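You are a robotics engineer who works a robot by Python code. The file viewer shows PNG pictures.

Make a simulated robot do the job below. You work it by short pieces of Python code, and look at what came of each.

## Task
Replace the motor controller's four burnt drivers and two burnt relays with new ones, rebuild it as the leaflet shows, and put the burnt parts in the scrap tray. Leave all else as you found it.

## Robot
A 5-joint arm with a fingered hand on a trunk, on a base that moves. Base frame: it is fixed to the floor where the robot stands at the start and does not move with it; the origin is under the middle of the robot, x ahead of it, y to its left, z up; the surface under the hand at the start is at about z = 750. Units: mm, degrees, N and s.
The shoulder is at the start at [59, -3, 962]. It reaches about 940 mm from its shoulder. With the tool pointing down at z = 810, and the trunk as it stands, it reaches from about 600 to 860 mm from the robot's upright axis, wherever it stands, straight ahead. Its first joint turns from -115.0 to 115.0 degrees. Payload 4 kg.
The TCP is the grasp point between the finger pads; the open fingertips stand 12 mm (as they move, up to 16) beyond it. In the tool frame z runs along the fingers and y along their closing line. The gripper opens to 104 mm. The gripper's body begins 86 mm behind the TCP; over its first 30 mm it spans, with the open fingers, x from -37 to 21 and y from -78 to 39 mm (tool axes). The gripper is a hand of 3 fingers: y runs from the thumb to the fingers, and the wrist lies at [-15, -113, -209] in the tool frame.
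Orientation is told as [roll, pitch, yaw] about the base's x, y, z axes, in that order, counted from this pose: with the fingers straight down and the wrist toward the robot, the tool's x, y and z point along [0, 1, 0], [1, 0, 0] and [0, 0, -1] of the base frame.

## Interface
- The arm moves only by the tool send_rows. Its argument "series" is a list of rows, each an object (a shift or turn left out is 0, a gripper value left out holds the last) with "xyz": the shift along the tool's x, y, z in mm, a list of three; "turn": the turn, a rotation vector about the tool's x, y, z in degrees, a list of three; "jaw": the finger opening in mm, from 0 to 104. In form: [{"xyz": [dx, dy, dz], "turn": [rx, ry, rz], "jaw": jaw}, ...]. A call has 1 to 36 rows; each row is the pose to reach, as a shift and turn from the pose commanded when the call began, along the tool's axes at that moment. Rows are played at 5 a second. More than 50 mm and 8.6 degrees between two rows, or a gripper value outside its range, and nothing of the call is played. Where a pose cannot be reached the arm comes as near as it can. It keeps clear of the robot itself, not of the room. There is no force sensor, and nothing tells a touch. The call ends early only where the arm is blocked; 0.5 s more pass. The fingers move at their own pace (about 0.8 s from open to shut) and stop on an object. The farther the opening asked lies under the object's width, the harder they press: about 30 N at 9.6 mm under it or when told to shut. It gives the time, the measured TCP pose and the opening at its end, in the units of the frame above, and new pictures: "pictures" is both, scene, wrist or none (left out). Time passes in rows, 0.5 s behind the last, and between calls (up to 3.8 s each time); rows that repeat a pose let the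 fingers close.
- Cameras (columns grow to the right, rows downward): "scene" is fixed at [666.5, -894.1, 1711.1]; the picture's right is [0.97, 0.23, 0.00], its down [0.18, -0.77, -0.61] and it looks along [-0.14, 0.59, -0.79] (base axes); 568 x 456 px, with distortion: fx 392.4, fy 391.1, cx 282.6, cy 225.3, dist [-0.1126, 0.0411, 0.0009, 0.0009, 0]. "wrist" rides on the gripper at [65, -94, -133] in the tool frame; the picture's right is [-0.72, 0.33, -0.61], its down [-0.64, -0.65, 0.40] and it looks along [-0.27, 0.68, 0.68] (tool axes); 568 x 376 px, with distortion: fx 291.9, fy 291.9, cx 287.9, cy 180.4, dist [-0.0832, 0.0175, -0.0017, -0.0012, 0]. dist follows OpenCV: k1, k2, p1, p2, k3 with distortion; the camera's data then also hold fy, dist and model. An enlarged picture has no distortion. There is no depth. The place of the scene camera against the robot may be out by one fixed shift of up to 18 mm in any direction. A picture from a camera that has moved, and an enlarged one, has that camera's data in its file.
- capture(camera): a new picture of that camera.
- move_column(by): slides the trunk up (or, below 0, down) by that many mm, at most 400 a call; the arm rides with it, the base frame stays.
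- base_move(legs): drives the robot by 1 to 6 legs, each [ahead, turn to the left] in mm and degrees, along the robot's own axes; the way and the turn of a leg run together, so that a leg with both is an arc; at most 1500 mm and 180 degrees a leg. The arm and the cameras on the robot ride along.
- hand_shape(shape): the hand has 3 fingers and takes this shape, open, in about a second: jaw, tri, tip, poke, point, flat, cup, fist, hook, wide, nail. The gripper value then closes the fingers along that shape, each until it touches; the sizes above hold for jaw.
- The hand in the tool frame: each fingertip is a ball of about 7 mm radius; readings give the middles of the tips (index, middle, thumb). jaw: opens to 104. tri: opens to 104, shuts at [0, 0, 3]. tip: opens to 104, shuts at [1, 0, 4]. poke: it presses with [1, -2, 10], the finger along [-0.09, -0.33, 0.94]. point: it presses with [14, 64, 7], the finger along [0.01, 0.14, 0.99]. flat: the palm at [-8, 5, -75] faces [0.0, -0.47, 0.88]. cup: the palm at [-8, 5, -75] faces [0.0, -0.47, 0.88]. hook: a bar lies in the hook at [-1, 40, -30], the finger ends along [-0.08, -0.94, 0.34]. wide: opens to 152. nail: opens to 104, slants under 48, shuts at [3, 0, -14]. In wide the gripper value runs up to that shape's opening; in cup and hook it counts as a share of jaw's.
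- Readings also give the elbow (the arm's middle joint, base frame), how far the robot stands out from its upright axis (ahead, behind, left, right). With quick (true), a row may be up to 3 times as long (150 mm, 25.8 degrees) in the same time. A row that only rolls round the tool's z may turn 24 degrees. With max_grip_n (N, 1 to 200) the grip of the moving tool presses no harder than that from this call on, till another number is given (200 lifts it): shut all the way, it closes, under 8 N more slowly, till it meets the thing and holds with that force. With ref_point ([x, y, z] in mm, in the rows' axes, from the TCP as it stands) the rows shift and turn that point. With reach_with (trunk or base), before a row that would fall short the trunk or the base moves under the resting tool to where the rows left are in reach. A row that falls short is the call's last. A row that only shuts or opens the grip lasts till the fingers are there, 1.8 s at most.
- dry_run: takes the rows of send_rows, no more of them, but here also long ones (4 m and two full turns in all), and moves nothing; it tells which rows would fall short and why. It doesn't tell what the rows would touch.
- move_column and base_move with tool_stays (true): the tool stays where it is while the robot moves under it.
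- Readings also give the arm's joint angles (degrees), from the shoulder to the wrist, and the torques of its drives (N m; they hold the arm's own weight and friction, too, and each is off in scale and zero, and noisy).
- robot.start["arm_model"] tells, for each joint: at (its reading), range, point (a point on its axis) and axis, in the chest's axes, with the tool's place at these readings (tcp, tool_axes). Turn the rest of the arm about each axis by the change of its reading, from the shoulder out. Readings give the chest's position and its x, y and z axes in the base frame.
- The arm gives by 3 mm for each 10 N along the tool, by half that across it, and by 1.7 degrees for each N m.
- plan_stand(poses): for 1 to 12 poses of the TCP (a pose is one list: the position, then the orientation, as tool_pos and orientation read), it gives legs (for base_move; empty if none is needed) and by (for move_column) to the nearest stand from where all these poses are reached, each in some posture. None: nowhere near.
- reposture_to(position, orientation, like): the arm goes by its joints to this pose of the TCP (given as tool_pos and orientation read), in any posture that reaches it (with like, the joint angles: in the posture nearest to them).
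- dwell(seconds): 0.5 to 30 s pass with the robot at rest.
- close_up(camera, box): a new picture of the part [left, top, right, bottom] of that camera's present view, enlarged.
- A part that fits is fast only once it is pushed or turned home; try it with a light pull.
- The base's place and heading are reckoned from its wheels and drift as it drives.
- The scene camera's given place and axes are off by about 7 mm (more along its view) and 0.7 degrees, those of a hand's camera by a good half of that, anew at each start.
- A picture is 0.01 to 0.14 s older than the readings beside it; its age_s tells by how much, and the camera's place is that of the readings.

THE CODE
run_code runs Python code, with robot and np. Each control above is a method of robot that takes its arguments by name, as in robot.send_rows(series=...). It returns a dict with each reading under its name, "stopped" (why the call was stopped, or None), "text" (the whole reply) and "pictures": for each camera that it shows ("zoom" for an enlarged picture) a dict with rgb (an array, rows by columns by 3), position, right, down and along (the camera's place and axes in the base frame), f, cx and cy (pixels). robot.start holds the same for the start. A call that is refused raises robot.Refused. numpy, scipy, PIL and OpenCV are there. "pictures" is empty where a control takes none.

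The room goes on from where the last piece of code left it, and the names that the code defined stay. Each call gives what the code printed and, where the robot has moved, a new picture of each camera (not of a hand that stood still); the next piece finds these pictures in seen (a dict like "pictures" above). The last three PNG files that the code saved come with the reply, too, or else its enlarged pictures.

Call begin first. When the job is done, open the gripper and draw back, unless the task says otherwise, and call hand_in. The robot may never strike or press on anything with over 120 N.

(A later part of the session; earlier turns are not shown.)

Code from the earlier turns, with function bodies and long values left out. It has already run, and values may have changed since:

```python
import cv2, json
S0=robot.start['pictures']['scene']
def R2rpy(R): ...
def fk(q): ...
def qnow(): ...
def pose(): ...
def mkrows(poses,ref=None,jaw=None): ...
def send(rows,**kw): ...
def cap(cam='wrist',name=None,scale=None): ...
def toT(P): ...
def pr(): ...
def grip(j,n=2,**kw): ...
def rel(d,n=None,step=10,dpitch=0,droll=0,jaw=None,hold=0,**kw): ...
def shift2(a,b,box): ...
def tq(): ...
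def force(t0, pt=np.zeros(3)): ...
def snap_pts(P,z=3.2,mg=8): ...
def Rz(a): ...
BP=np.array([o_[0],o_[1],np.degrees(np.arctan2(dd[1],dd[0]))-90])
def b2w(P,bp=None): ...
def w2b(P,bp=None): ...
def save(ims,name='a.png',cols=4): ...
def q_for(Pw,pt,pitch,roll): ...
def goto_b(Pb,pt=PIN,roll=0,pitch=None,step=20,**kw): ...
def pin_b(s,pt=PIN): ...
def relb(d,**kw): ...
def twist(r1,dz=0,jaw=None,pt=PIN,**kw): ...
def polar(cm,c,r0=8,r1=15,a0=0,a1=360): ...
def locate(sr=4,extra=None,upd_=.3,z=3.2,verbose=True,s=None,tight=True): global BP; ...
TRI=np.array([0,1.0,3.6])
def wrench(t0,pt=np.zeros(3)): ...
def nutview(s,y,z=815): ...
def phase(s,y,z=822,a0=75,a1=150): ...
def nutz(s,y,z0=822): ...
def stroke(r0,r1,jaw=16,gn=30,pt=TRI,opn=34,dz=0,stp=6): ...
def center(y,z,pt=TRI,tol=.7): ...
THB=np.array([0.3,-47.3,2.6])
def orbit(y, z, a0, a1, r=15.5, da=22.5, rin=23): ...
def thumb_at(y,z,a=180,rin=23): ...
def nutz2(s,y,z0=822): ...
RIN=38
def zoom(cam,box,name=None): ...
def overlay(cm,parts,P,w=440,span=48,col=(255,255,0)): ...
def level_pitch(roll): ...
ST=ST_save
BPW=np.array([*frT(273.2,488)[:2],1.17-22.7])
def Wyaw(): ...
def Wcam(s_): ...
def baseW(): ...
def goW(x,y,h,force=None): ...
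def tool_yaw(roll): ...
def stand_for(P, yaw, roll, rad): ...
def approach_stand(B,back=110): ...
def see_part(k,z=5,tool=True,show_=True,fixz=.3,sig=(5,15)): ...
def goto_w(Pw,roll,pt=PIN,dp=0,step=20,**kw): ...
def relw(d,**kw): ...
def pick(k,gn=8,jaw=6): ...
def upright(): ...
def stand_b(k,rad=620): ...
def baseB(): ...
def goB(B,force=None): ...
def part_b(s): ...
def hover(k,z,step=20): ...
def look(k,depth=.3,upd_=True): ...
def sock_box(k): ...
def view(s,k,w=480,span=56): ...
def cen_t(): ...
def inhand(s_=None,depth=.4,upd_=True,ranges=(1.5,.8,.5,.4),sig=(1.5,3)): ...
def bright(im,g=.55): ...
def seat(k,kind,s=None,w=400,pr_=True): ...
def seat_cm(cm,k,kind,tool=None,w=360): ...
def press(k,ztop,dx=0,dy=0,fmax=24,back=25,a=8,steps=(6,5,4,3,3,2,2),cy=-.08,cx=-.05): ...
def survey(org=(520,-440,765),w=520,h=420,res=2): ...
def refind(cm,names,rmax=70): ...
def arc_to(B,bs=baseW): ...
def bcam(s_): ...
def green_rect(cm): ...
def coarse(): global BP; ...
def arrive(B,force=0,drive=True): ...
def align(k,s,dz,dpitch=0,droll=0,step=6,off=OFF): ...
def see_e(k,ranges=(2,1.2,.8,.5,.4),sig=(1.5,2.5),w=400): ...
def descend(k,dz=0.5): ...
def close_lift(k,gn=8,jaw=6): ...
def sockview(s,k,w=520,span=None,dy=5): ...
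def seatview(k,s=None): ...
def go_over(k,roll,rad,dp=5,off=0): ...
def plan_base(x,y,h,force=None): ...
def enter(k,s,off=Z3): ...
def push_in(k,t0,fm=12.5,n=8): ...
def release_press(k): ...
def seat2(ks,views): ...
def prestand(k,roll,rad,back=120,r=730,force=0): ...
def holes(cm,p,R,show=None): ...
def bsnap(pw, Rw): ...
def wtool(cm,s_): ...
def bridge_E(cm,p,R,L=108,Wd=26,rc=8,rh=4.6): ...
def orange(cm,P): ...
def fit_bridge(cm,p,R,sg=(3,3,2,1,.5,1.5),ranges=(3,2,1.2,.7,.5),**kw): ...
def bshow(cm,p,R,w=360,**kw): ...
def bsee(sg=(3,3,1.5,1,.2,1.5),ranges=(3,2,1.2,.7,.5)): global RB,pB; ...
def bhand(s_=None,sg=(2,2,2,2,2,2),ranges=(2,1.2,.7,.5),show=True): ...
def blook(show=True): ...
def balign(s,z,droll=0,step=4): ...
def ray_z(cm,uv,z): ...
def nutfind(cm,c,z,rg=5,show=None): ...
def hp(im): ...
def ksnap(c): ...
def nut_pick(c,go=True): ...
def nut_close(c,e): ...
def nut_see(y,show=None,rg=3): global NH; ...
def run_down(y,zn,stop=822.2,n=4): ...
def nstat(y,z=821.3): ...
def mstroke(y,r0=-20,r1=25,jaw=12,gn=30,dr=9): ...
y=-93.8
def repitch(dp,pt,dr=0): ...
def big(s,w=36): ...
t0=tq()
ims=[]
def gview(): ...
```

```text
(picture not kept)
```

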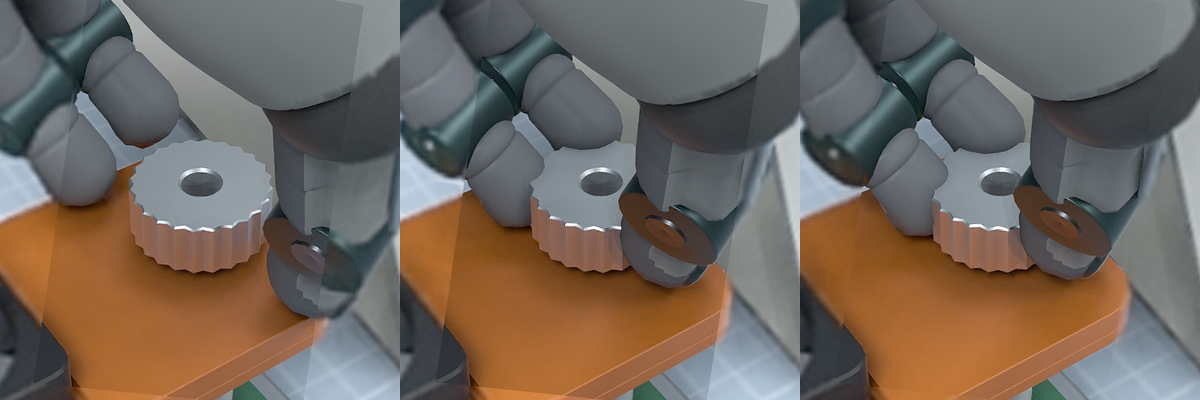

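```python
DPIT=-3.
def twist2(r1,pt=TRI,stp=7):
    q0=qnow();pf,Rf=fk(q0);Pw=pf+Rf@pt;r0=q0[4];ref=fk(q_for(Pw,pt,level_pitch(r0)+DPIT,r0));n=int(np.ceil(abs(r1-r0)/stp));ps=[]
    for k in range(1,n+1): rl=r0+(r1-r0)*k/n;ps.append(fk(q_for(Pw,pt,level_pitch(rl)+DPIT,rl)))
    return send(mkrows(ps,ref=ref))
def mstroke2(y,r0=-20,r1=25,jaw=10,gn=40,dr=9,z=817.0):
    twist2(r0)
    for i in range(3):
        s=locate(extra=[[105,y,822]],verbose=False);e=np.array([105,y,z])-pin_b(s,TRI);assert np.linalg.norm(e)<6 and sum(v<3 for v in s['e'].values())>=4
        if np.linalg.norm(e)<.7:break
        relb(e,hold=1)
    t0=tq();grip(jaw,6,max_grip_n=gn);tot=0;ph0=None
    for rl in np.arange(r0,r1+.1,dr):
        if rl>r0: twist2(rl)
        s=locate(extra=[[105,y,822]],verbose=False,upd_=0);ph=phase(s,y,z=821.7,a0=80,a1=140);F=wrench(t0,TRI);pt_,Rt=s['tool'];T=np.array([pt_+Rt@f-[105,y,822] for f in ST['fingertips']])
        if ph0 is not None: tot+=(ph-ph0+11)%15-11
        ph0=ph;print('  roll %.0f'%rl,'phase',ph,'tot %.1f'%tot,np.round(F,1),ST['gripper_width'],'r',np.round(np.linalg.norm(T[:,:2],axis=1),1),'z',np.round(T[:,2],1))
        if np.linalg.norm(F[:2])>10:break
    grip(34,3);return tot
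grip(34,3);twist(0,pt=TRI);a,b=pr();repitch(DPIT-a,TRI);print(pr())
tot=mstroke2(y);tot=mstroke2(y)
```

```text
(np.float64(-2.799999999999983), np.float64(-0.2))
  roll -20 phase 7.3 tot 0.0 [ 2.6  5.4 -5.8  1.1] 13.4 r [13.  15.  13.8] z [-5.4  0.6 -0.4]
  roll -11 phase 8.4 tot 1.1 [  1.1   5.7  -1.3 251.3] 11.9 r [14.2 14.  14.9] z [-5.  -1.6 -3.4]
  roll -2 phase 14.1 tot -8.2 [ 6.7 -0.2 -7.6 51.5] 11.8 r [14.7 14.6 15. ] z [-4.5 -4.6 -5. ]
  roll 7 phase 10.3 tot -12.0 [  0.8   0.   -0.7 -58.5] 9.7 r [14.9 14.6 14.1] z [-4.5 -5.2 -4.3]
  roll 16 phase 10.3 tot -12.0 [ 5.1  0.  -3.1 10.7] 11.5 r [14.1 14.9 15.3] z [-2.3 -4.4 -4.8]
  roll 25 phase 11.0 tot -11.3 [  2.4  -0.8  -2.1 -41.2] 11.5 r [14.9 14.1 14.3] z [-0.8 -5.5 -3.3]
  roll -20 phase 13.4 tot 0.0 [  3.4  -1.1  -1.5 -60. ] 27.8 r [19.5 19.  23.4] z [-4.4 -1.3 -5.3]
  roll -11 phase 14.0 tot 0.6 [   3.5   -1.     0.9 -151.9] 27.9 r [19.  19.3 23.5] z [-4.6 -3.2 -6. ]
  roll -2 phase 14.0 tot 0.6 [  3.5   1.7   2.8 -80.2] 27.3 r [18.9 18.5 22.7] z [-6.  -4.7 -5.8]
  roll 7 phase 8.2 tot -5.2 [   5.6    2.     1.6 -197.8] 26.1 r [16.9 16.6 24.4] z [-4.2 -6.2 -6.8]
  roll 16 phase 4.5 tot -8.9 [ 6.1  6.6  5.3 76.3] 21.9 r [13.5 15.7 13.7] z [-4.1 -6.3 -3.9]
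locate: too few 0
  roll 25 phase 9.5 tot -18.9 [ -2.4   8.7   4.8 227.2] 7.1 r [13.7 14.1  9. ] z [-4.8 -9.9 -4.2]
at 2259 s; pictures: scene, wrist, t.png
```

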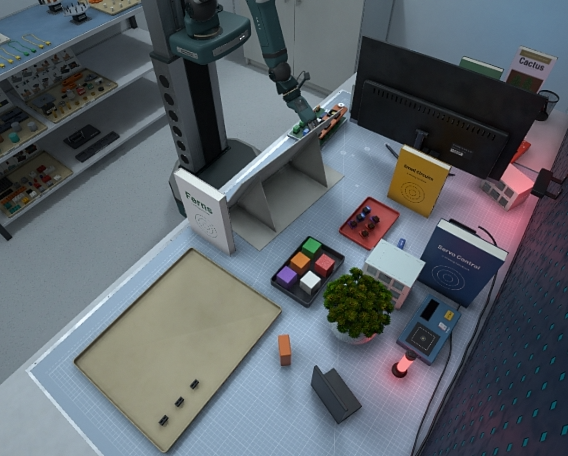

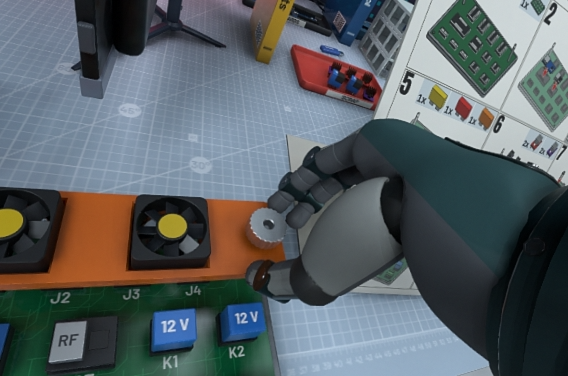

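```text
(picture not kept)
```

```python
print(ST['fingertips'],ST['gripper_width'],BP);BPo=BP.copy()
s=locate(sr=14,upd_=0,tight=False);s=locate(sr=14,upd_=1,tight=False);s=locate(sr=4,upd_=1,tight=False);print(BP,w2b(np.r_[BP[:2],750],BPo),BP[2]-BPo[2],pin_b(s,TRI)-[105,y,817])
t0=tq();save([gview(),nutview(s,y,z=817)]);print(nutz(s,y,821),nutz2(s,y,821))
```

```text
[[8.5, 24.4, 4.1], [-9.0, 23.9, 3.6], [0.0, -25.0, 2.8]] 35.4 [762.3 259.2 -14. ]
loc n=6/6 med 0.31 tool_b [98.06, -100.15, 818.65] rpy [17.02, -2.81, -32.55] BP_T [603.3 533.3] 8.71
loc n=6/6 med 0.30 tool_b [98.06, -100.16, 818.65] rpy [17.02, -2.8, -32.55] BP_T [603.1 536. ] 10.27
loc n=6/6 med 0.24 tool_b [98.07, -100.17, 818.62] rpy [17.03, -2.8, -32.55] BP_T [603.1 536. ] 10.27
[763.2 261.7 -12.4] [  0.2   2.6 750. ] 1.561836577417239 [-5.4 -6.1 -1.8]
35.4 [[8.5, 24.4, 4.1], [-9.0, 23.9, 3.6], [0.0, -25.0, 2.8]] 
   r [22.  27.4 28.5] ang [-32. -70. 164.] z [-3.6 -8.3 -7.3] [0. 0. 0. 0.]
820.85 821.5
at 2269 s; pictures: t.png, a.png
```

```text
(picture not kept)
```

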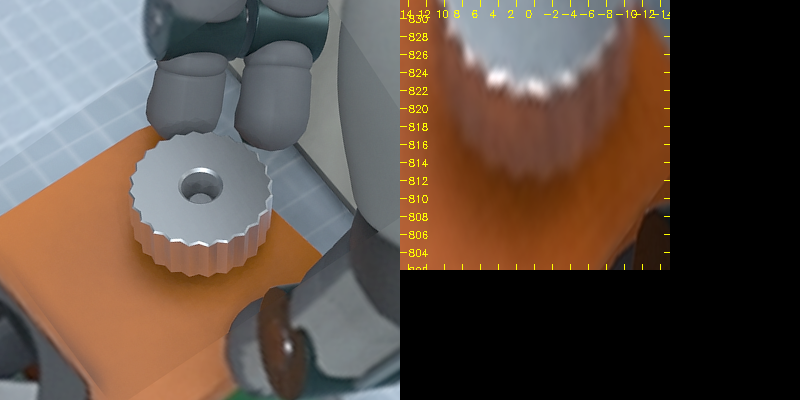

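```python
rel([0,0,22],step=8);DPIT=0.;goto_b([105,y,840],TRI,roll=-10);goto_b([105,y,818],TRI,roll=-10,step=8)
def rim(s,z=821.6):
    z_=snap_pts(np.array([b2w([105,y,818])]),z=6,mg=30);return bright(polar(dict(s['cb'],rgb=z_['rgb']),[105,y,z],r0=10,r1=14.5,a0=30,a1=210),.7)
def mstroke3(y,r0=-16,r1=20,jaw=12,gn=40,dr=6,z=817.7,show=True):
    if abs(qnow()[4]-r0)>1:twist2(r0)
    for i in range(3):
        s=locate(extra=[[105,y,822]],verbose=False);e=np.array([105,y,z])-pin_b(s,TRI);assert np.linalg.norm(e)<6 and sum(v<3 for v in s['e'].values())>=4
        if np.linalg.norm(e)<.6:break
        relb(e,hold=1)
    ims=[rim(s)];t0=tq();grip(jaw,6,max_grip_n=gn);tot=0;ph0=None
    for rl in np.arange(r0,r1+.1,dr):
        if rl>r0: twist2(rl)
        s=locate(extra=[[105,y,822]],verbose=False,upd_=0);yw=R2rpy(s['tool'][1])[2];ph=phase(s,y,z=821.7,a0=80+yw,a1=135+yw);F=wrench(t0,TRI);pt_,Rt=s['tool'];T=np.array([pt_+Rt@f-[105,y,822] for f in ST['fingertips']])
        if ph0 is not None: tot+=(ph-ph0+11)%15-11
        ph0=ph;print('  roll %.0f'%rl,'ph',ph,'tot %.1f'%tot,np.round(F,1),'t5 %.2f'%(tq()-t0)[4],ST['gripper_width'],'r',np.round(np.linalg.norm(T[:,:2],axis=1),1),'a',np.round(np.degrees(np.arctan2(T[:,1],T[:,0]))%360),'z',np.round(T[:,2],1))
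        if show: ims.append(rim(s))
        if np.linalg.norm(F[:2])>8 or ST['gripper_width']>24:break
    grip(34,3)
    if show: save([cv2.resize(i,None,fx=2,fy=2) for i in ims],cols=1)
    return tot
tot=mstroke3(y)
```

```text
roll -16 ph 10.5 tot 0.0 [  3.3  -4.3  -1.1 -53.9] t5 -0.12 11.1 r [13.8 14.7 15.5] a [ 50. 332. 168.] z [-5.7 -2.2 -3.2]
  roll -10 ph 12.9 tot 2.4 [  1.5  -4.6   0.4 -94.6] t5 -0.09 10.4 r [13.7 15.2 15.4] a [ 43. 325. 168.] z [-6.1 -3.7 -4.1]
  roll -4 ph 13.0 tot 2.5 [ 1.4 -1.5  0.8 16.7] t5 -0.05 13.5 r [14.6 15.6 15.5] a [ 31. 317. 167.] z [-5.4 -4.4 -4. ]
  roll 2 ph 2.1 tot -8.4 [ 1.5 -0.9  1.8 -6.6] t5 0.01 13.0 r [14.8 14.3 15.2] a [ 26. 311. 169.] z [-5.7 -4.7 -4.5]
  roll 8 ph 14.6 tot -10.9 [  1.2  -1.4   1.9 -18.8] t5 0.01 11.5 r [14.9 14.5 14.7] a [ 17. 303. 161.] z [-4.9 -5.2 -5.4]
  roll 14 ph 14.4 tot -11.1 [  1.1  -2.3   0.2 -24.3] t5 -0.03 12.1 r [14.8 15.3 14.9] a [  9. 297. 162.] z [-3.6 -5.1 -3.1]
  roll 20 ph 14.6 tot -10.9 [-0.2 -1.   0.2 90.8] t5 -0.10 10.6 r [14.8 16.5 14.6] a [  2. 291. 159.] z [-2.7 -5.7 -2.7]
at 2290 s; pictures: scene, wrist, t.png, a.png
```

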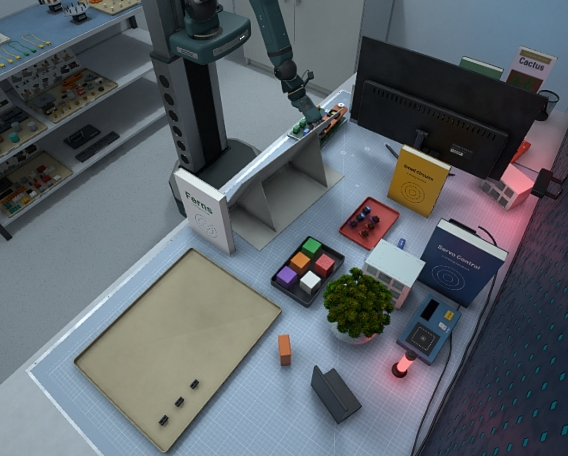

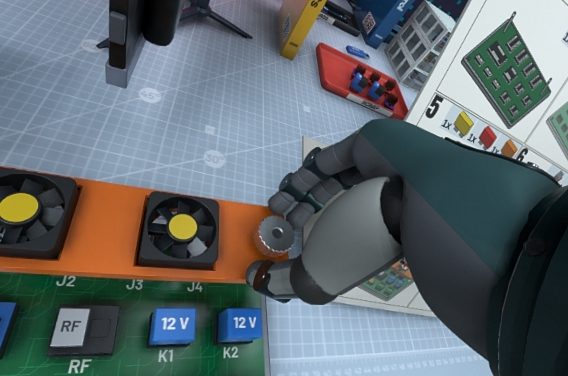

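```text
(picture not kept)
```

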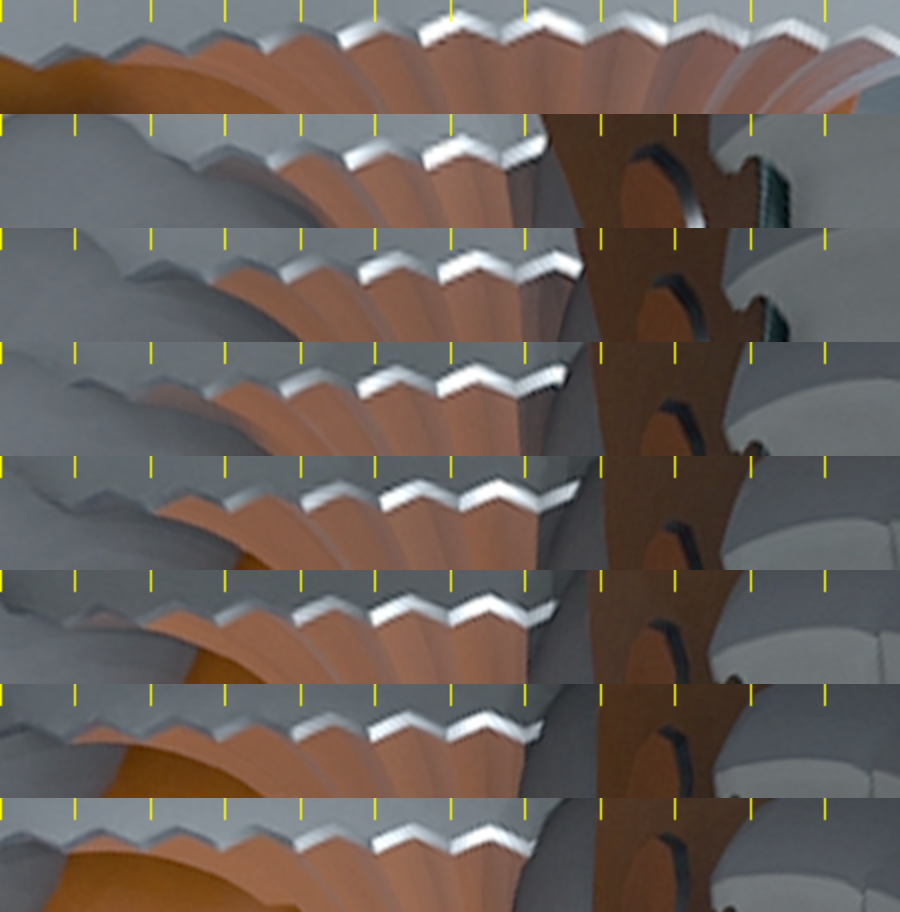

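```python
twist2(-10);s=locate(extra=[[105,y,822]],verbose=False);relb(np.array([105,y,817.9])-pin_b(s,TRI),hold=1)
def gtest(jaw,gn,opn=34,n=6):
    grip(opn,3,max_grip_n=gn);t0=tq();grip(jaw,n,max_grip_n=gn);s=locate(extra=[[105,y,822]],verbose=False,upd_=0);pt_,Rt=s['tool'];T=np.array([pt_+Rt@f-[105,y,822] for f in ST['fingertips']])
    print(jaw,gn,opn,'w',ST['gripper_width'],np.round(wrench(t0,TRI),1),'r',np.round(np.linalg.norm(T[:,:2],axis=1),1),'a',np.round(np.degrees(np.arctan2(T[:,1],T[:,0]))%360),'z',np.round(T[:,2],1),'ph',phase(s,y,z=821.7,a0=80,a1=135),ST['time'])
for a in ((13,30),(13,20),(13,40),(10,30)): gtest(*a)
grip(34,3)
```

```text
13 30 34 w 19.8 [ 0.7 -1.1  0.8 -6.5] r [17.7 17.1 16.2] a [ 35. 332. 170.] z [-4.6 -3.8 -3.7] ph 14.4 2295.0
13 20 34 w 21.4 [ -0.9   1.2  -1.6 179.6] r [24.9 13.6 15.2] a [ 16. 315. 177.] z [-7.2 -2.8 -3.2] ph 2.8 2298.5
13 40 34 w 16.8 [ 1.1  1.9 -2.3 35.2] r [16.9 15.9 13.3] a [ 28. 327. 169.] z [-5.8 -2.7 -2.4] ph 6.7 2301.9
10 30 34 w 19.0 [  1.8   2.5  -3.  143. ] r [17.4 16.1 15. ] a [ 28. 326. 174.] z [-5.7 -3.2 -2.5] ph 7.2 2305.5
at 2307 s; pictures: scene, wrist, t.png
```

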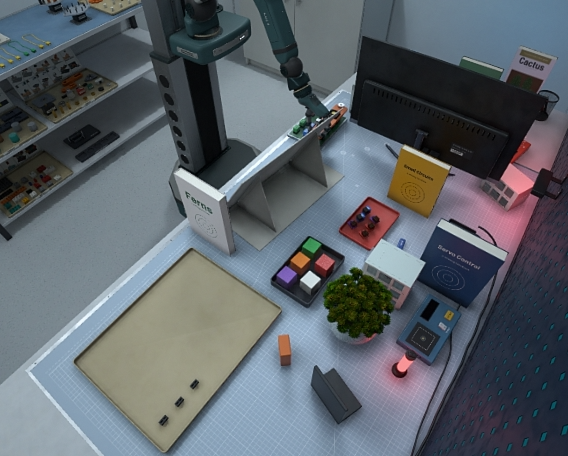

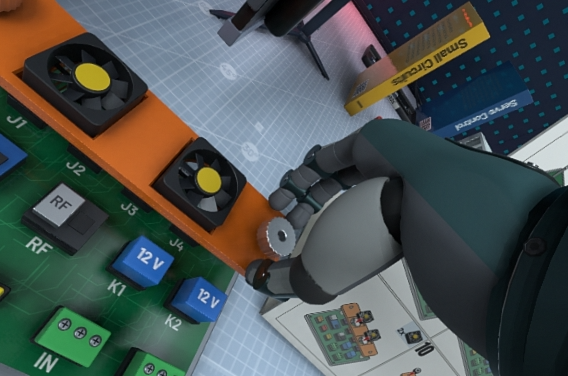

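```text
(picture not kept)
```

```python
def mstroke4(y,r0=-18,r1=26,jaw=11,gn=30,dr=11,z=818.0):
    if abs(qnow()[4]-r0)>1:twist2(r0)
    for tr in range(4):
        for i in range(3):
            s=locate(extra=[[105,y,822]],verbose=False,sr=6);e=np.array([105,y,z])-pin_b(s,TRI);assert np.linalg.norm(e)<6 and sum(v<3 for v in s['e'].values())>=4
            if np.linalg.norm(e)<.7:break
            relb(e,hold=1)
        t0=tq();grip(jaw,6,max_grip_n=gn);w=ST['gripper_width'];s=locate(extra=[[105,y,822]],verbose=False,upd_=0);pt_,Rt=s['tool'];T=np.array([pt_+Rt@f-[105,y,822] for f in ST['fingertips']])
        if w>jaw+3.5 and np.linalg.norm(T[:,:2],axis=1).max()<19.5:break
        print('  regrip',w,np.round(np.linalg.norm(T[:,:2],axis=1),1));grip(34,3)
    else: return None
    tot=0;ph0=None;tm=0
    for rl in np.arange(r0,r1+.1,dr):
        if rl>r0: twist2(rl);s=locate(extra=[[105,y,822]],verbose=False,upd_=0)
        yw=R2rpy(s['tool'][1])[2];ph=phase(s,y,z=821.7,a0=80+yw,a1=135+yw);F=wrench(t0,TRI);pt_,Rt=s['tool'];T=np.array([pt_+Rt@f-[105,y,822] for f in ST['fingertips']])
        if ph0 is not None: tot+=(ph-ph0+12)%15-12
        ph0=ph;tm=min(tm,F[3]);print('  roll %.0f'%rl,'ph',ph,'tot %.1f'%tot,np.round(F,1),ST['gripper_width'],'r',np.round(np.linalg.norm(T[:,:2],axis=1),1),'z',np.round(T[:,2],1))
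        if np.linalg.norm(F[:2])>8 or ST['gripper_width']>24 or F[3]<-430:break
    grip(34,3);return tot,tm
for i in range(3):
    r=mstroke4(y);print(r)
    if r is None or r[1]<-400:break
twist2(0);s=nstat(y,821)
```

```text
roll -18 ph 5.8 tot 0.0 [  0.1  -2.3   1.2 -48. ] 21.5 r [17.8 17.  16.4] z [-5.6 -1.7 -3.1]
  roll -7 ph 12.4 tot -8.4 [  0.3  -5.5  -0.1 -36.5] 20.5 r [17.7 16.  17.3] z [-4.2 -2.8 -1.8]
  roll 4 ph 4.1 tot -16.7 [  -0.5   -6.5   -0.9 -135.7] 17.3 r [17.3 16.1 17.2] z [-1.5 -3.8 -1.4]
  roll 15 ph 10.6 tot -25.2 [  -2.1   -8.4   -0.7 -146.8] 17.7 r [17.8 16.  17.2] z [-1.6 -4.6 -1.2]
(np.float64(-25.2), np.float64(-146.81162291172518))
  regrip 10.8 [14.5 14.4 14.4]
  regrip 21.5 [25.  16.5 16.3]
  roll -18 ph 5.6 tot 0.0 [  3.5   2.3  -0.6 -18.3] 16.7 r [16.  15.3 13.7] z [-5.3 -0.7 -1.1]
  roll -7 ph 2.4 tot -3.2 [ 3.2  1.1 -1.   1.9] 15.4 r [16.5 14.6 14.3] z [-4.8 -1.7 -2.3]
  roll 4 ph 9.5 tot -11.1 [  5.7   1.5  -1.6 -89.7] 15.4 r [16.5 14.3 13.5] z [-3.8 -4.2 -1.6]
  roll 15 ph 14.6 tot -21.0 [  5.    0.3   0.9 -63. ] 14.8 r [16.9 14.7 14.8] z [-2.7 -5.1 -1.6]
  roll 26 ph 0.4 tot -20.2 [ 6.5  3.3 -0.3 40.1] 15.5 r [14.8 13.3 13.2] z [-0.2 -4.5 -1.5]
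(np.float64(-20.199999999999996), np.float64(-89.70751470658276))
  regrip 14.5 [14.4 13.  14.3]
  regrip 11.6 [14.6 14.5 13.8]
  roll -18 ph 7.7 tot 0.0 [  2.3  -0.5  -0.2 -71.8] 17.3 r [17.7 16.2 16.3] z [-5.2 -1.1 -3.1]
  roll -7 ph 10.9 tot -11.8 [  6.5   0.2   1.5 -66.9] 14.6 r [13.7 12.7 14.3] z [-5.7 -3.5 -3. ]
  roll 4 ph 2.6 tot -20.1 [ 5.3  1.2  1.4 30.3] 13.0 r [14.6 14.  14.8] z [-5.1 -4.5 -3.5]
  roll 15 ph 5.5 tot -17.2 [  3.7  -0.6   2.1 -57.2] 12.7 r [15.  14.6 14.2] z [-4.  -5.8 -5. ]
  roll 26 ph 7.3 tot -15.4 [ 6.3  3.1 -1.5 91.5] 12.3 r [14.6 14.1 14.2] z [-2.5 -6.2 -4.6]
(np.float64(-15.400000000000002), np.float64(-71.82021899334336))
   z 821.12 821.45 phase 13.7 n 8 off [-0.8 -1.2 -1.6]
at 2362 s; pictures: scene, wrist, t.png
```

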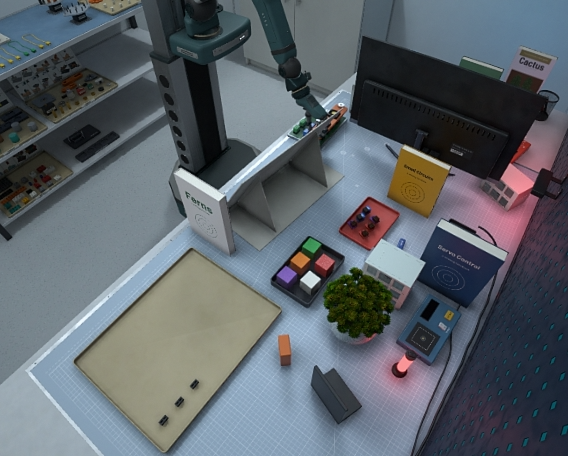

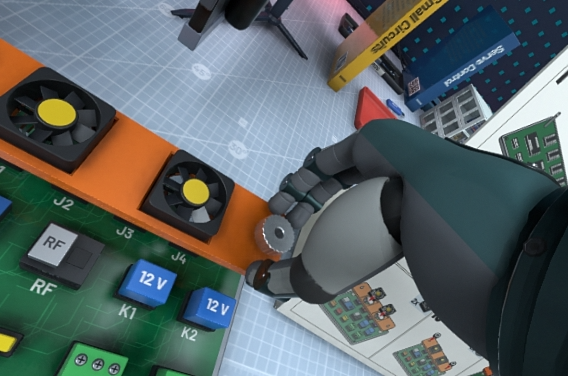

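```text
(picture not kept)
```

```python
def orbit_pose(y,z):
    rel([0,0,24],jaw=40);goto_b([105,y,846],TRI,roll=-10);grip(80,1);goto_b([105-RIN,y,840],THB,roll=-10);goto_b([105-RIN,y,z],THB,roll=-10,step=10)
orbit_pose(y,817.5);s=thumb_at(y,817.3,rin=RIN);print(nutz(s,y,821),nutz2(s,y,821),phase(s,y))
for i in range(2):
    thumb_at(y,817.3,rin=RIN);r=orbit(y,817.3,180,180-360,r=11.5,da=24,rin=RIN)
    s=locate(extra=[[105,y,822]],verbose=False);print(r['stopped'],nutz(s,y,821),nutz2(s,y,821),phase(s,y),sum(v<3 for v in s['e'].values()),np.round(pin_b(s,THB)-w2b(pose()[0]+pose()[1]@THB),1))
save([nutview(s,y,z=817)])
```

```text
821.18 821.45 13.5
locate: too few 0
None 822.48 820.87 12.8 0 [-1.3  0.4  0.6]
locate: too few 0
Traceback (most recent call last):
  File "code269", line 5, in <module>
    thumb_at(y,817.3,rin=RIN);r=orbit(y,817.3,180,180-360,r=11.5,da=24,rin=RIN)
    ~~~~~~~~^^^^^^^^^^^^^^^^^
  File "code70", line 17, in thumb_at
    assert sum(v<3 for v in s['e'].values())>=2 and np.linalg.norm(e)<8,(s['e'],e)
           ^^^^^^^^^^^^^^^^^^^^^^^^^^^^^^^^^^^^^^^^^^^^^^^^^^^^^^^^^^^^
AssertionError: ({}, array([ 0.3, -2.6,  0.3]))
at 2372 s; pictures: scene, wrist, t.png
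```

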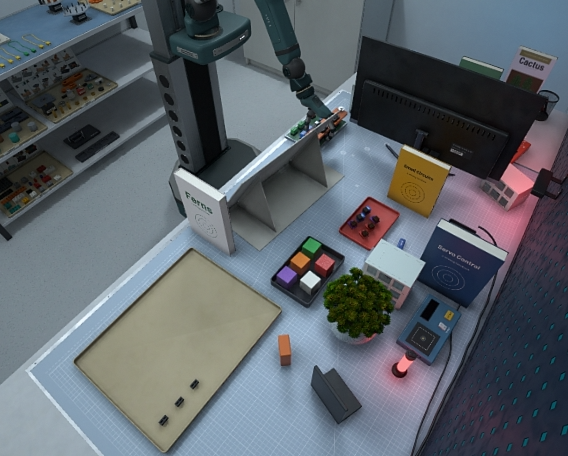

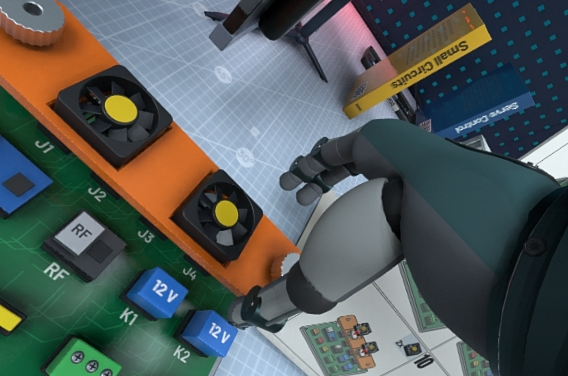

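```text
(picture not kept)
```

```python
BPo=BP.copy();rel([0,0,35],step=10)
s=locate(sr=40,upd_=1,tight=False);s=locate(sr=5,upd_=1,tight=False);print(BP,'origin shift',w2b(np.r_[BP[:2],750],BPo),'turn',BP[2]-BPo[2],'right nut moved to',w2b(b2w([105,y,822]),BPo))
sc=cap('scene');print('leaflet',shift2(S0,sc,(235,175,320,245)),'monitor',shift2(S0,sc,(380,50,520,140)),'ferns',shift2(S0,sc,(180,175,232,250)))
z=zoom('scene',[270,85,370,185]);save([z['rgb'],cap('wrist')['rgb']])
```

```text
loc n=9/9 med 0.50 tool_b [115.76, -72.6, 854.66] rpy [-6.1, -0.14, 2.92] BP_T [610.  524.8] 5.71
loc n=9/9 med 0.25 tool_b [115.76, -72.64, 854.76] rpy [-6.06, -0.14, 2.92] BP_T [610.  524.8] 5.70
[765.3 248.7 -17. ] origin shift [  3.5 -12.8 750. ] turn -4.638547563446908 right nut moved to [ 100.6 -114.8  822. ]
leaflet ([0.27, 0.15], 0.98) monitor ([0.2, 0.14], 0.91) ferns ([0.45, -0.24], 0.68)
at 2373 s; pictures: scene, wrist, t.png, a.png
```

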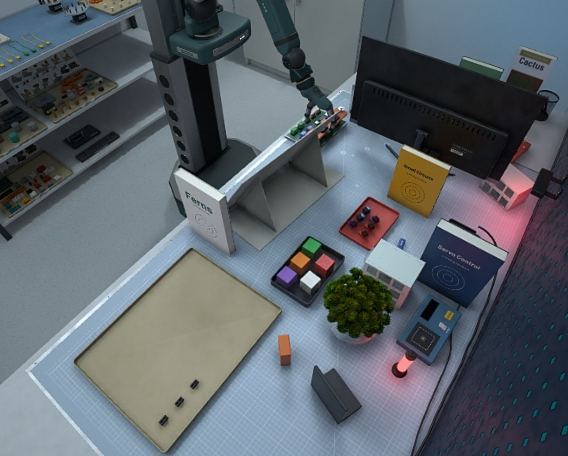

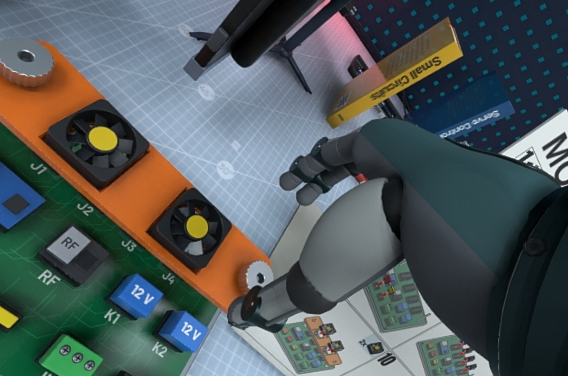

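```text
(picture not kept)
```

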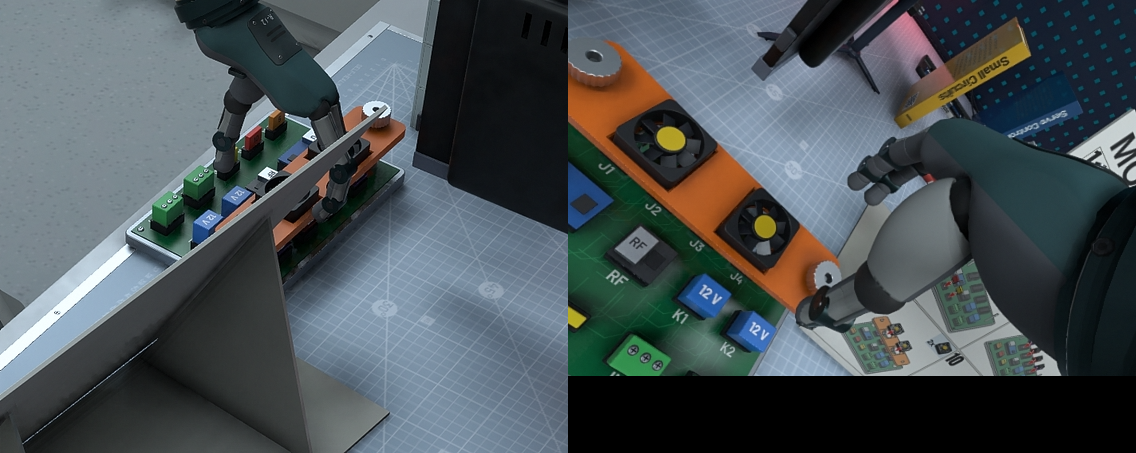

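```python
print(BPW)
for d,a in (((0.2,2.6),1.56),((3.5,-12.8),-4.64)):
    BPW=np.r_[BPW[:2]+(Rz(BPW[2])@np.array([*d,0]))[:2],BPW[2]+a]
print(toT([BPW[0],BPW[1],0]),BPW[2]+22.7)
grip(36,2);goto_b([105,y,848],TRI,roll=-10);goto_b([105,y,826],TRI,roll=-10,step=8)
s=locate(extra=[[105,y,822]]);print(nutz(s,y,821),nutz2(s,y,821),phase(s,y));t0=tq();save([gview(),nutview(s,y,z=817)])
```

```text
[440.4 344.8 -21.5]
[277.5 478.    0. ] -1.9100000000000037
loc n=11/11 med 0.63 tool_b [103.52, -93.76, 830.43] rpy [-6.06, -0.07, 0.68] BP_T [610.  524.6] 5.72
820.84 821.2 7.0
36.8 [[9.0, 24.7, 3.5], [-8.9, 24.8, 3.9], [-0.2, -25.9, 3.2]] 
   r [24.8 25.1 27.4] ang [  21.  -21. -178.] z [4.  5.5 5.2] [0. 0. 0. 0.]
at 2376 s; pictures: scene, wrist, t.png, a.png
```

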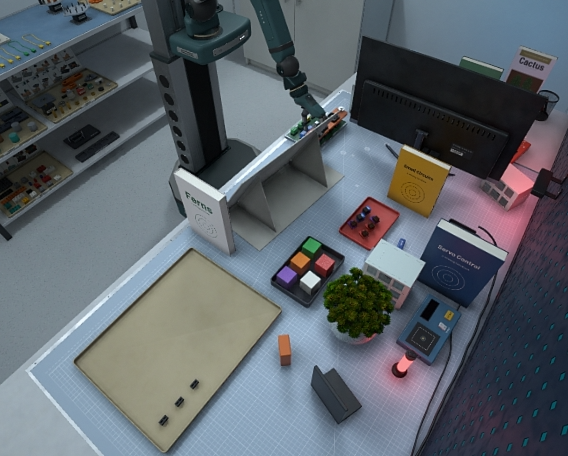

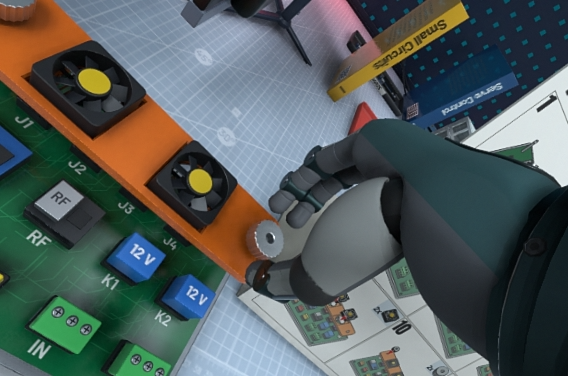

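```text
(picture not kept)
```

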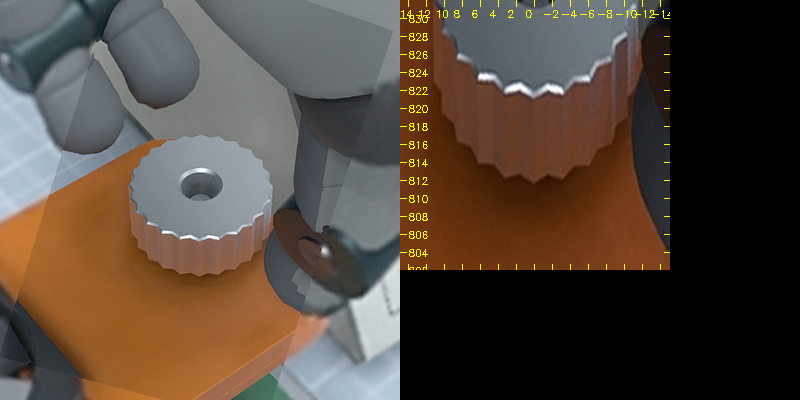

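```python
goto_b([105,y,818],TRI,roll=-10,step=5)
for i in range(3):
    r=mstroke4(y,r0=-20,r1=20,dr=10,jaw=10,z=817.8);print(r)
    if r is None or r[1]<-400:break
twist2(0);s=nstat(y,821)
```

```text
regrip 11.4 [15.6 14.7 14.6]
  regrip 11.5 [14.5 14.2 14.2]
  regrip 11.2 [14.6 13.4 11.1]
  regrip 10.8 [15.  15.6 13.7]
None
   z 821.01 821.35 phase 6.2 n 8 off [-0.5 -1.9 -1.8]
at 2405 s; pictures: scene, wrist, t.png
```

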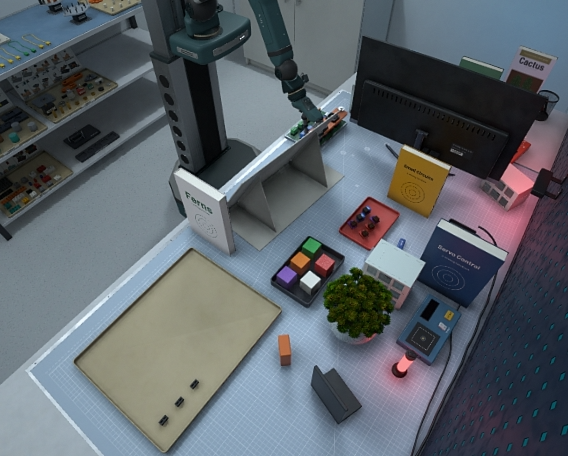

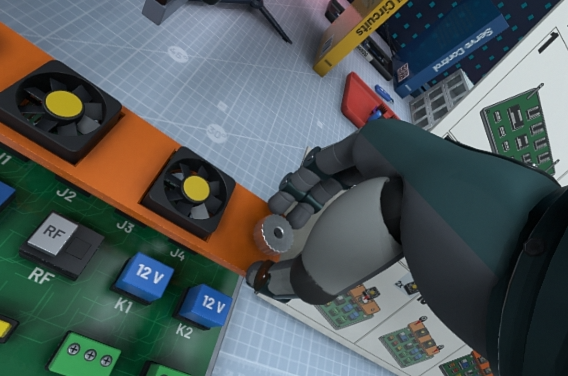

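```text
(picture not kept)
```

```python
def tips(y):
    s=locate(extra=[[105,y,822]],verbose=False,upd_=0);pt_,Rt=s['tool'];T=np.array([pt_+Rt@f-[105,y,822] for f in ST['fingertips']]);return s,T
def gshow(t0,tag=''):
    s,T=tips(y);print(tag,'w',ST['gripper_width'],np.round(wrench(t0,TRI),1),'r',np.round(np.linalg.norm(T[:,:2],axis=1),1),'a',np.round(np.degrees(np.arctan2(T[:,1],T[:,0]))%360),'z',np.round(T[:,2],1),'ph',phase(s,y,z=821.7,a0=80,a1=135),ST['time']);return s,T
def cen3(z):
    for i in range(3):
        s=locate(extra=[[105,y,822]],verbose=False,sr=6);e=np.array([105,y,z])-pin_b(s,TRI);assert np.linalg.norm(e)<6 and sum(v<3 for v in s['e'].values())>=4
        if np.linalg.norm(e)<.7:break
        relb(e,hold=1)
twist2(-12);cen3(817.6);t0=tq()
grip(10,6,max_grip_n=5);gshow(t0,'5N');grip(10,3,max_grip_n=12);gshow(t0,'12N');grip(10,3,max_grip_n=22);gshow(t0,'22N');grip(10,3,max_grip_n=32);gshow(t0,'32N')
```

```text
5N w 17.5 [  1.7   0.5   0.4 -72.8] r [15.  15.6 15.1] a [ 36. 322. 182.] z [-5.2 -3.1 -3.6] ph 2.1 2410.6
12N w 13.6 [-0.1  0.2  1.1 16.1] r [13.8 14.2 14. ] a [ 35. 325. 185.] z [-4.5 -2.8 -2.5] ph 2.1 2411.4
22N w 14.1 [  0.9   0.2   1.3 -27.8] r [14.8 14.1 14.2] a [ 40. 323. 182.] z [-4.9 -2.9 -3. ] ph 1.0 2412.5
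32N w 13.5 [  0.7   0.2   0.6 -54.6] r [14.8 15.6 14. ] a [ 39. 318. 183.] z [-4.8 -2.4 -2.9] ph 0.9 2413.3
at 2413 s; pictures: scene, wrist, t.png
```

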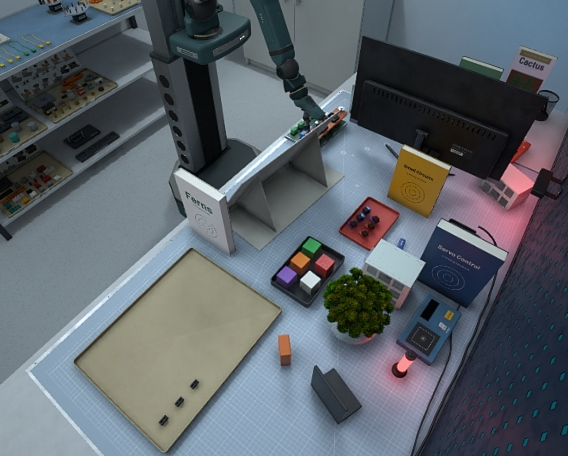

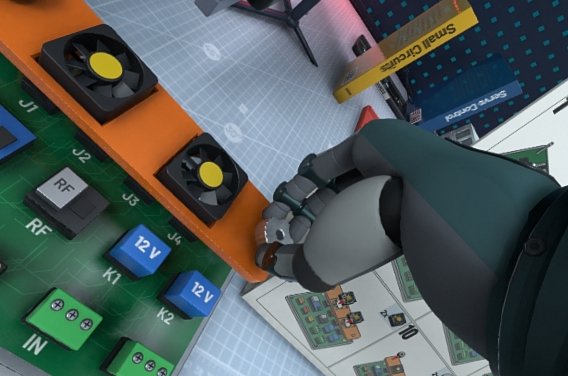

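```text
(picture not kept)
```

```python
t0=tq()
for d in (2,-4,2):
    relb([d,0,0],hold=1);gshow(t0,'dx%+d'%d)
print(ST['text'][:900]);s,T=tips(y);z_=snap_pts(np.array([b2w([105,y,818])]),z=6,mg=30);a=bright(overlay(dict(s['cb'],rgb=z_['rgb']),[],np.array([105,y,818.]),w=560,span=56)[0],.7)
grip(34,4);gshow(t0,'open');s,T=tips(y);z_=snap_pts(np.array([b2w([105,y,818])]),z=6,mg=30);save([a,bright(overlay(dict(s['cb'],rgb=z_['rgb']),[],np.array([105,y,818.]),w=560,span=56)[0],.7)])
```

```text
dx+2 w 14.1 [ 3.2  0.3 -0.9 25.5] r [15.3 14.4 13.4] a [ 37. 319. 183.] z [-5.  -2.7 -3.2] ph 1.1 2414.2
dx-4 w 14.0 [-0.9  0.2 -1.1 -1.9] r [14.1 14.  14.8] a [ 32. 316. 187.] z [-5.3 -2.7 -2.9] ph 0.9 2414.9
dx+2 w 13.5 [-0.8  0.8 -0.2  3.9] r [14.5 14.2 14.3] a [ 39. 318. 186.] z [-4.3 -2.8 -3. ] ph 0.8 2415.4
time: 2415.4
tool_pos: [838.7, 130.0, 820.1]
orientation: [-7.3, -0.5, -14.8]
gripper_width: 13.5
shape: tri
fingertips: [[8.7, 13.2, 2.2], [-10.0, 11.8, 3.0], [-1.1, -12.6, 1.9]]
joint angles: [9.7, 44.1, 0.0, 109.3, 0.0, -11.4, -11.7]
joint torques: [-0.01, -14.54, -2.06, -3.0, -0.01, 0.12, -0.01]
elbow: [555.0, 249.1, 1327.8]
joints allow a turn about the tool's z of: [0.0, 0.0]
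trunk travel left (down, up): [-624.0, 366.0]
robot x, y, heading: [256.6, 370.7, -14.6]
stands out: [676.0, 286.0, 326.0, 326.0]
chest position: [256.3, 370.9, 1111.2]
chest axes: [[0.9685, -0.2488, 0.0004], [0.2488, 0.9685, 0.0], [-0.0004, 0.0001, 1.0]]
open w 31.1 [-2.1 -0.1  2.7 -5.6] r [25.9 25.4 22.7] a [ 16. 337. 187.] z [-7.  -4.2 -4. ] ph 5.0 2417.5
at 2417 s; pictures: scene, wrist, t.png, a.png
```

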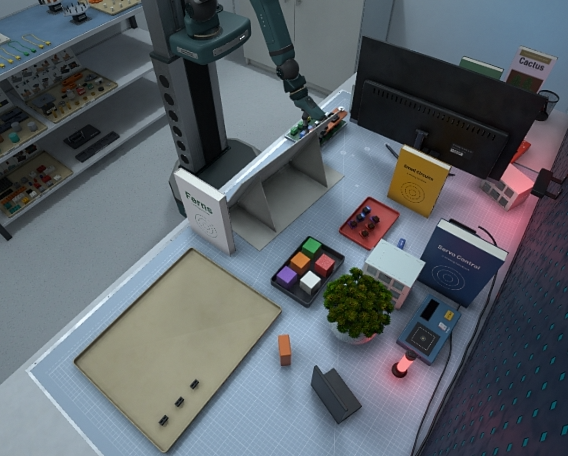

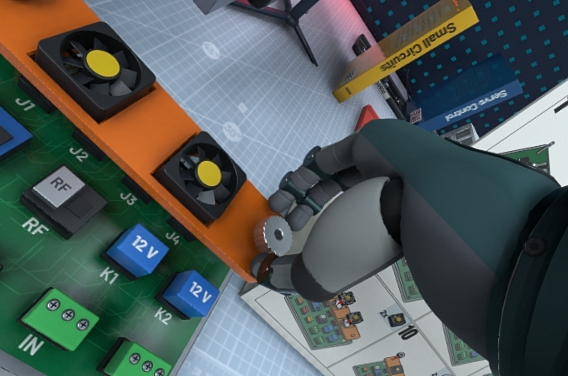

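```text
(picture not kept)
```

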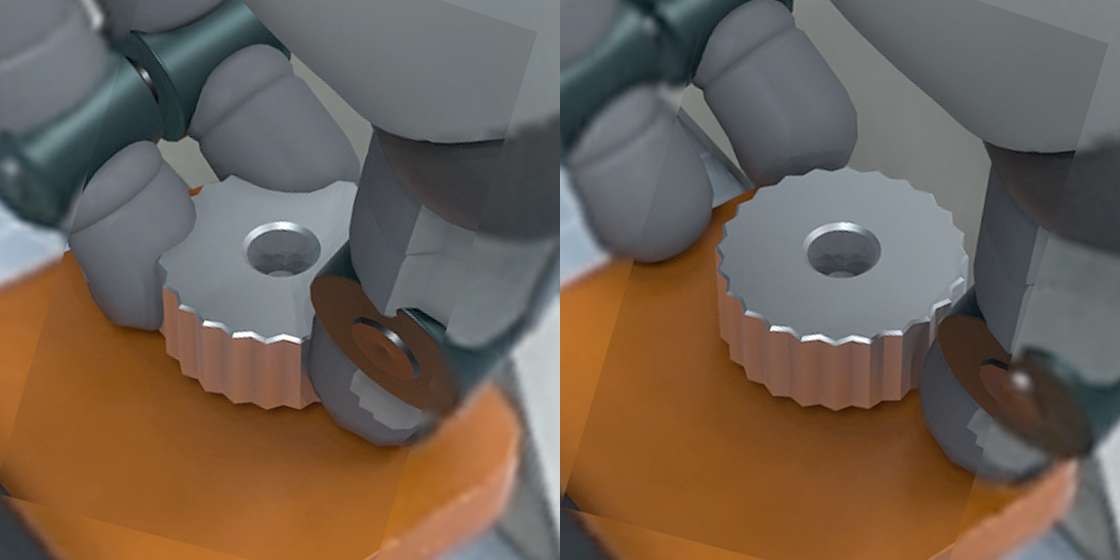

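```python
rel([0,0,45],step=10);goto_b([95,-93.8,866],TRI);goto_b([92,93.8,866],TRI);y=93.8;goto_b([105,y,840],TRI,roll=-4);s=locate(sr=6,upd_=.7);goto_b([105,y,818],TRI,roll=-4,step=8);cen3(817.6)
t0=tq();s,T=gshow(t0,'open');print(nutz(s,y,821),nutz2(s,y,821))
grip(10,6,max_grip_n=5);gshow(t0,'5N');grip(10,3,max_grip_n=12);gshow(t0,'12N');grip(10,3,max_grip_n=22);gshow(t0,'22N');grip(34,4);gshow(t0,'open');
```

```text
loc n=6/6 med 0.40 tool_b [103.42, 93.49, 843.79] rpy [-2.35, -0.25, 14.24] BP_T [610.5 525.3] 5.70
open w 33.4 [0. 0. 0. 0.] r [24.8 25.2 25.7] a [ 36. 352. 194.] z [-5.4 -3.9 -4.4] ph 14.8 2425.2
820.9 820.87
5N w 19.8 [-1.3 -0.6  0.6  2.1] r [18.4 17.9 18.2] a [ 44. 344. 196.] z [-4.9 -5.3 -3.9] ph 13.8 2427.2
12N w 19.4 [ -1.   -0.2   0.4 -42.5] r [18.3 17.8 17.5] a [ 44. 345. 194.] z [-5.  -3.1 -4. ] ph 13.7 2427.9
22N w 17.7 [ -1.3   0.1   0.8 -61.8] r [17.  16.7 16.5] a [ 46. 347. 193.] z [-5.  -4.4 -3.1] ph 14.1 2428.6
open w 33.8 [  0.1  -0.   -0.2 -52.3] r [24.4 25.3 25.5] a [ 34. 357. 195.] z [-5.6 -4.3 -4.1] ph 0.4 2430.2
at 2430 s; pictures: scene, wrist, t.png
```

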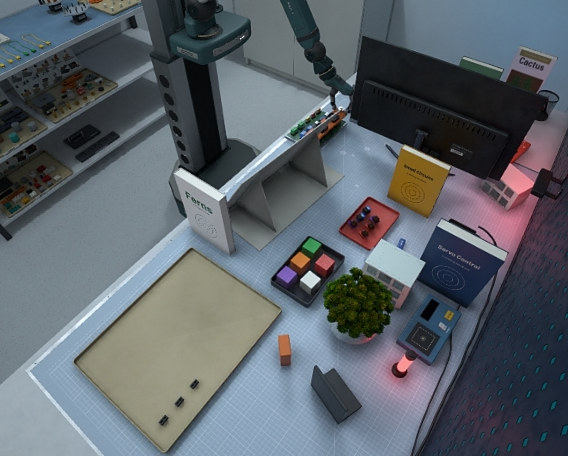

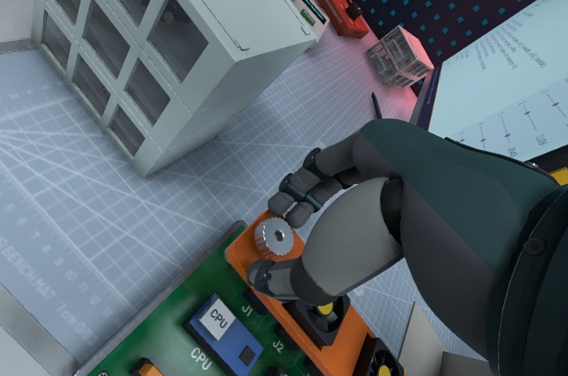

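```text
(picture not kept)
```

```python
rel([0,0,45],step=10);goto_b([92,93.8,866],TRI);goto_b([95,-93.8,866],TRI,roll=-10);y=-93.8;s=locate(sr=6,upd_=.7)
goto_b([105,y,846],TRI,roll=-10);grip(70,2,max_grip_n=30);THB2=np.array(ST['fingertips'][2]);print(THB2)
def probe(a,z=817.8,rs=(21,19,17,15,13)):
    u=np.array([np.cos(np.radians(a)),np.sin(np.radians(a)),0]);C=np.array([105,y,z])
    goto_b(C+24*u+[0,0,18],THB2,roll=-10,step=10);goto_b(C+24*u,THB2,roll=-10,step=8)
    s,T=tips(y);relb(C+23*u-(T[2]+[105,y,822]),hold=1);t0=tq();r0=23
    for r in rs:
        relb((r-r0)*u);r0=r;F=force(t0,THB2);s,T=tips(y);print(a,r,'thumb r %.1f z %.1f'%(np.linalg.norm(T[2,:2]),T[2,2]),F,'ph',phase(s,y,z=821.7,a0=60,a1=110))
        if np.linalg.norm(F[:2])>6:break
    relb((24-r0)*u,step=6);rel([0,0,18])
probe(180);probe(215);probe(145)
```

```text
loc n=13/13 med 0.42 tool_b [91.54, -93.32, 872.0] rpy [-5.84, -0.29, 0.26] BP_T [609.9 525.5] 5.71
[ -0.2 -42.6   2.9]
180 21 thumb r 21.2 z -4.7 [0.1 0.1 0. ] ph 5.0
180 19 thumb r 19.1 z -4.7 [ 0.3 -0.4  0.2] ph 5.0
180 17 thumb r 19.3 z -4.5 [ 0.6 -0.2  0.7] ph 5.0
180 15 thumb r 18.1 z -5.0 [ 2.5 -0.6  0.5] ph 4.9
180 13 thumb r 18.4 z -5.0 [ 3.1 -0.6  1. ] ph 5.0
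215 21 thumb r 21.1 z -3.8 [ 0.2  0.2 -0.1] ph 5.1
215 19 thumb r 19.6 z -4.9 [-0.   0.1  0.4] ph 5.1
215 17 thumb r 18.4 z -4.1 [1.  0.8 0.3] ph 4.8
215 15 thumb r 18.4 z -3.5 [ 2.5  2.8 -0.5] ph 4.7
215 13 thumb r 17.4 z -3.3 [4.2 4.8 0.3] ph 4.8
145 21 thumb r 20.9 z -4.5 [-0.   0.3  0.1] ph 4.9
145 19 thumb r 19.6 z -4.6 [0.1 0.1 0.5] ph 4.7
145 17 thumb r 19.7 z -5.0 [-0.3 -0.9  1.6] ph 5.0
145 15 thumb r 18.9 z -5.0 [ 2.2 -2.2  0.9] ph 4.8
145 13 thumb r 17.8 z -3.2 [ 4.8 -4.1  1.6] ph 10.4
at 2461 s; pictures: scene, wrist, t.png
```

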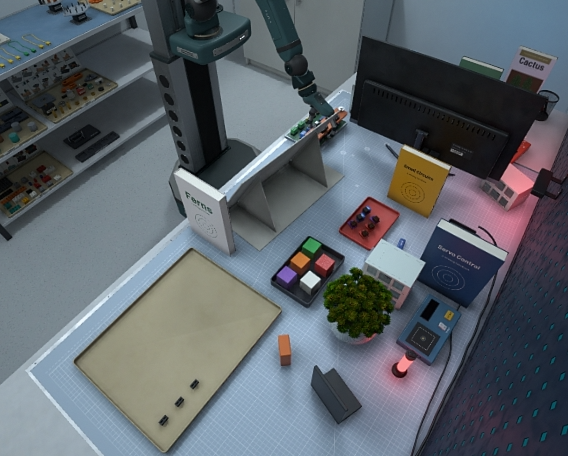

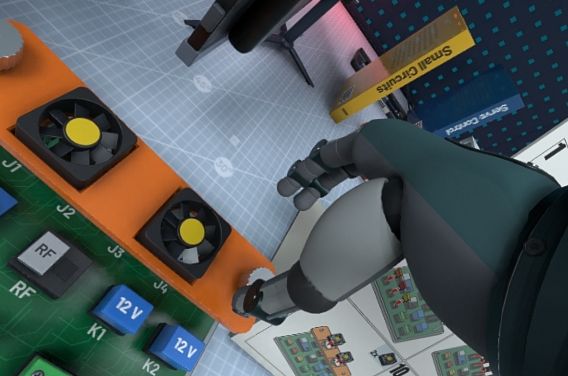

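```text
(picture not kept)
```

```python
goto_b([105,y,846],TRI,roll=-4);grip(34,2);goto_b([105,y,818],TRI,roll=-4,step=8)
for rl in (-4,5,-22):
    if abs(qnow()[4]-rl)>1:twist2(rl)
    cen3(817.6);t0=tq();grip(10,6,max_grip_n=5);gshow(t0,'roll %d 5N'%rl);grip(10,3,max_grip_n=12);gshow(t0,'   12N');grip(34,4)
```

```text
roll -4 5N w 19.7 [ 1.2  0.4  0.8 18.6] r [17.7 17.  17.3] a [ 27. 325. 177.] z [-5.  -5.1 -4.6] ph 11.5 2468.9
   12N w 17.8 [ 1.7  0.5  0.9 20.2] r [18.  17.4 17.5] a [ 27. 323. 176.] z [-5.8 -4.6 -4.5] ph 11.4 2469.8
roll 5 5N w 17.3 [ -0.6   0.5   0.3 -23.1] r [18.7 17.3 18.1] a [ 17. 319. 168.] z [-4.6 -4.9 -4. ] ph 10.8 2475.1
   12N w 16.2 [-0.2  0.3  0.4 26.6] r [18.8 17.2 16.5] a [ 21. 319. 169.] z [-4.  -4.9 -3.2] ph 10.2 2475.9
roll -22 5N w 21.3 [-1.4 -0.9  2.5 17.6] r [19.2 17.9 18.6] a [ 41. 343. 189.] z [-5.8 -1.1 -3.1] ph 9.9 2482.6
   12N w 20.5 [-0.1 -1.1  2.3  8.8] r [18.7 17.3 17.7] a [ 39. 344. 191.] z [-4.9 -1.6 -2.4] ph 9.8 2483.3
at 2485 s; pictures: scene, wrist, t.png
```

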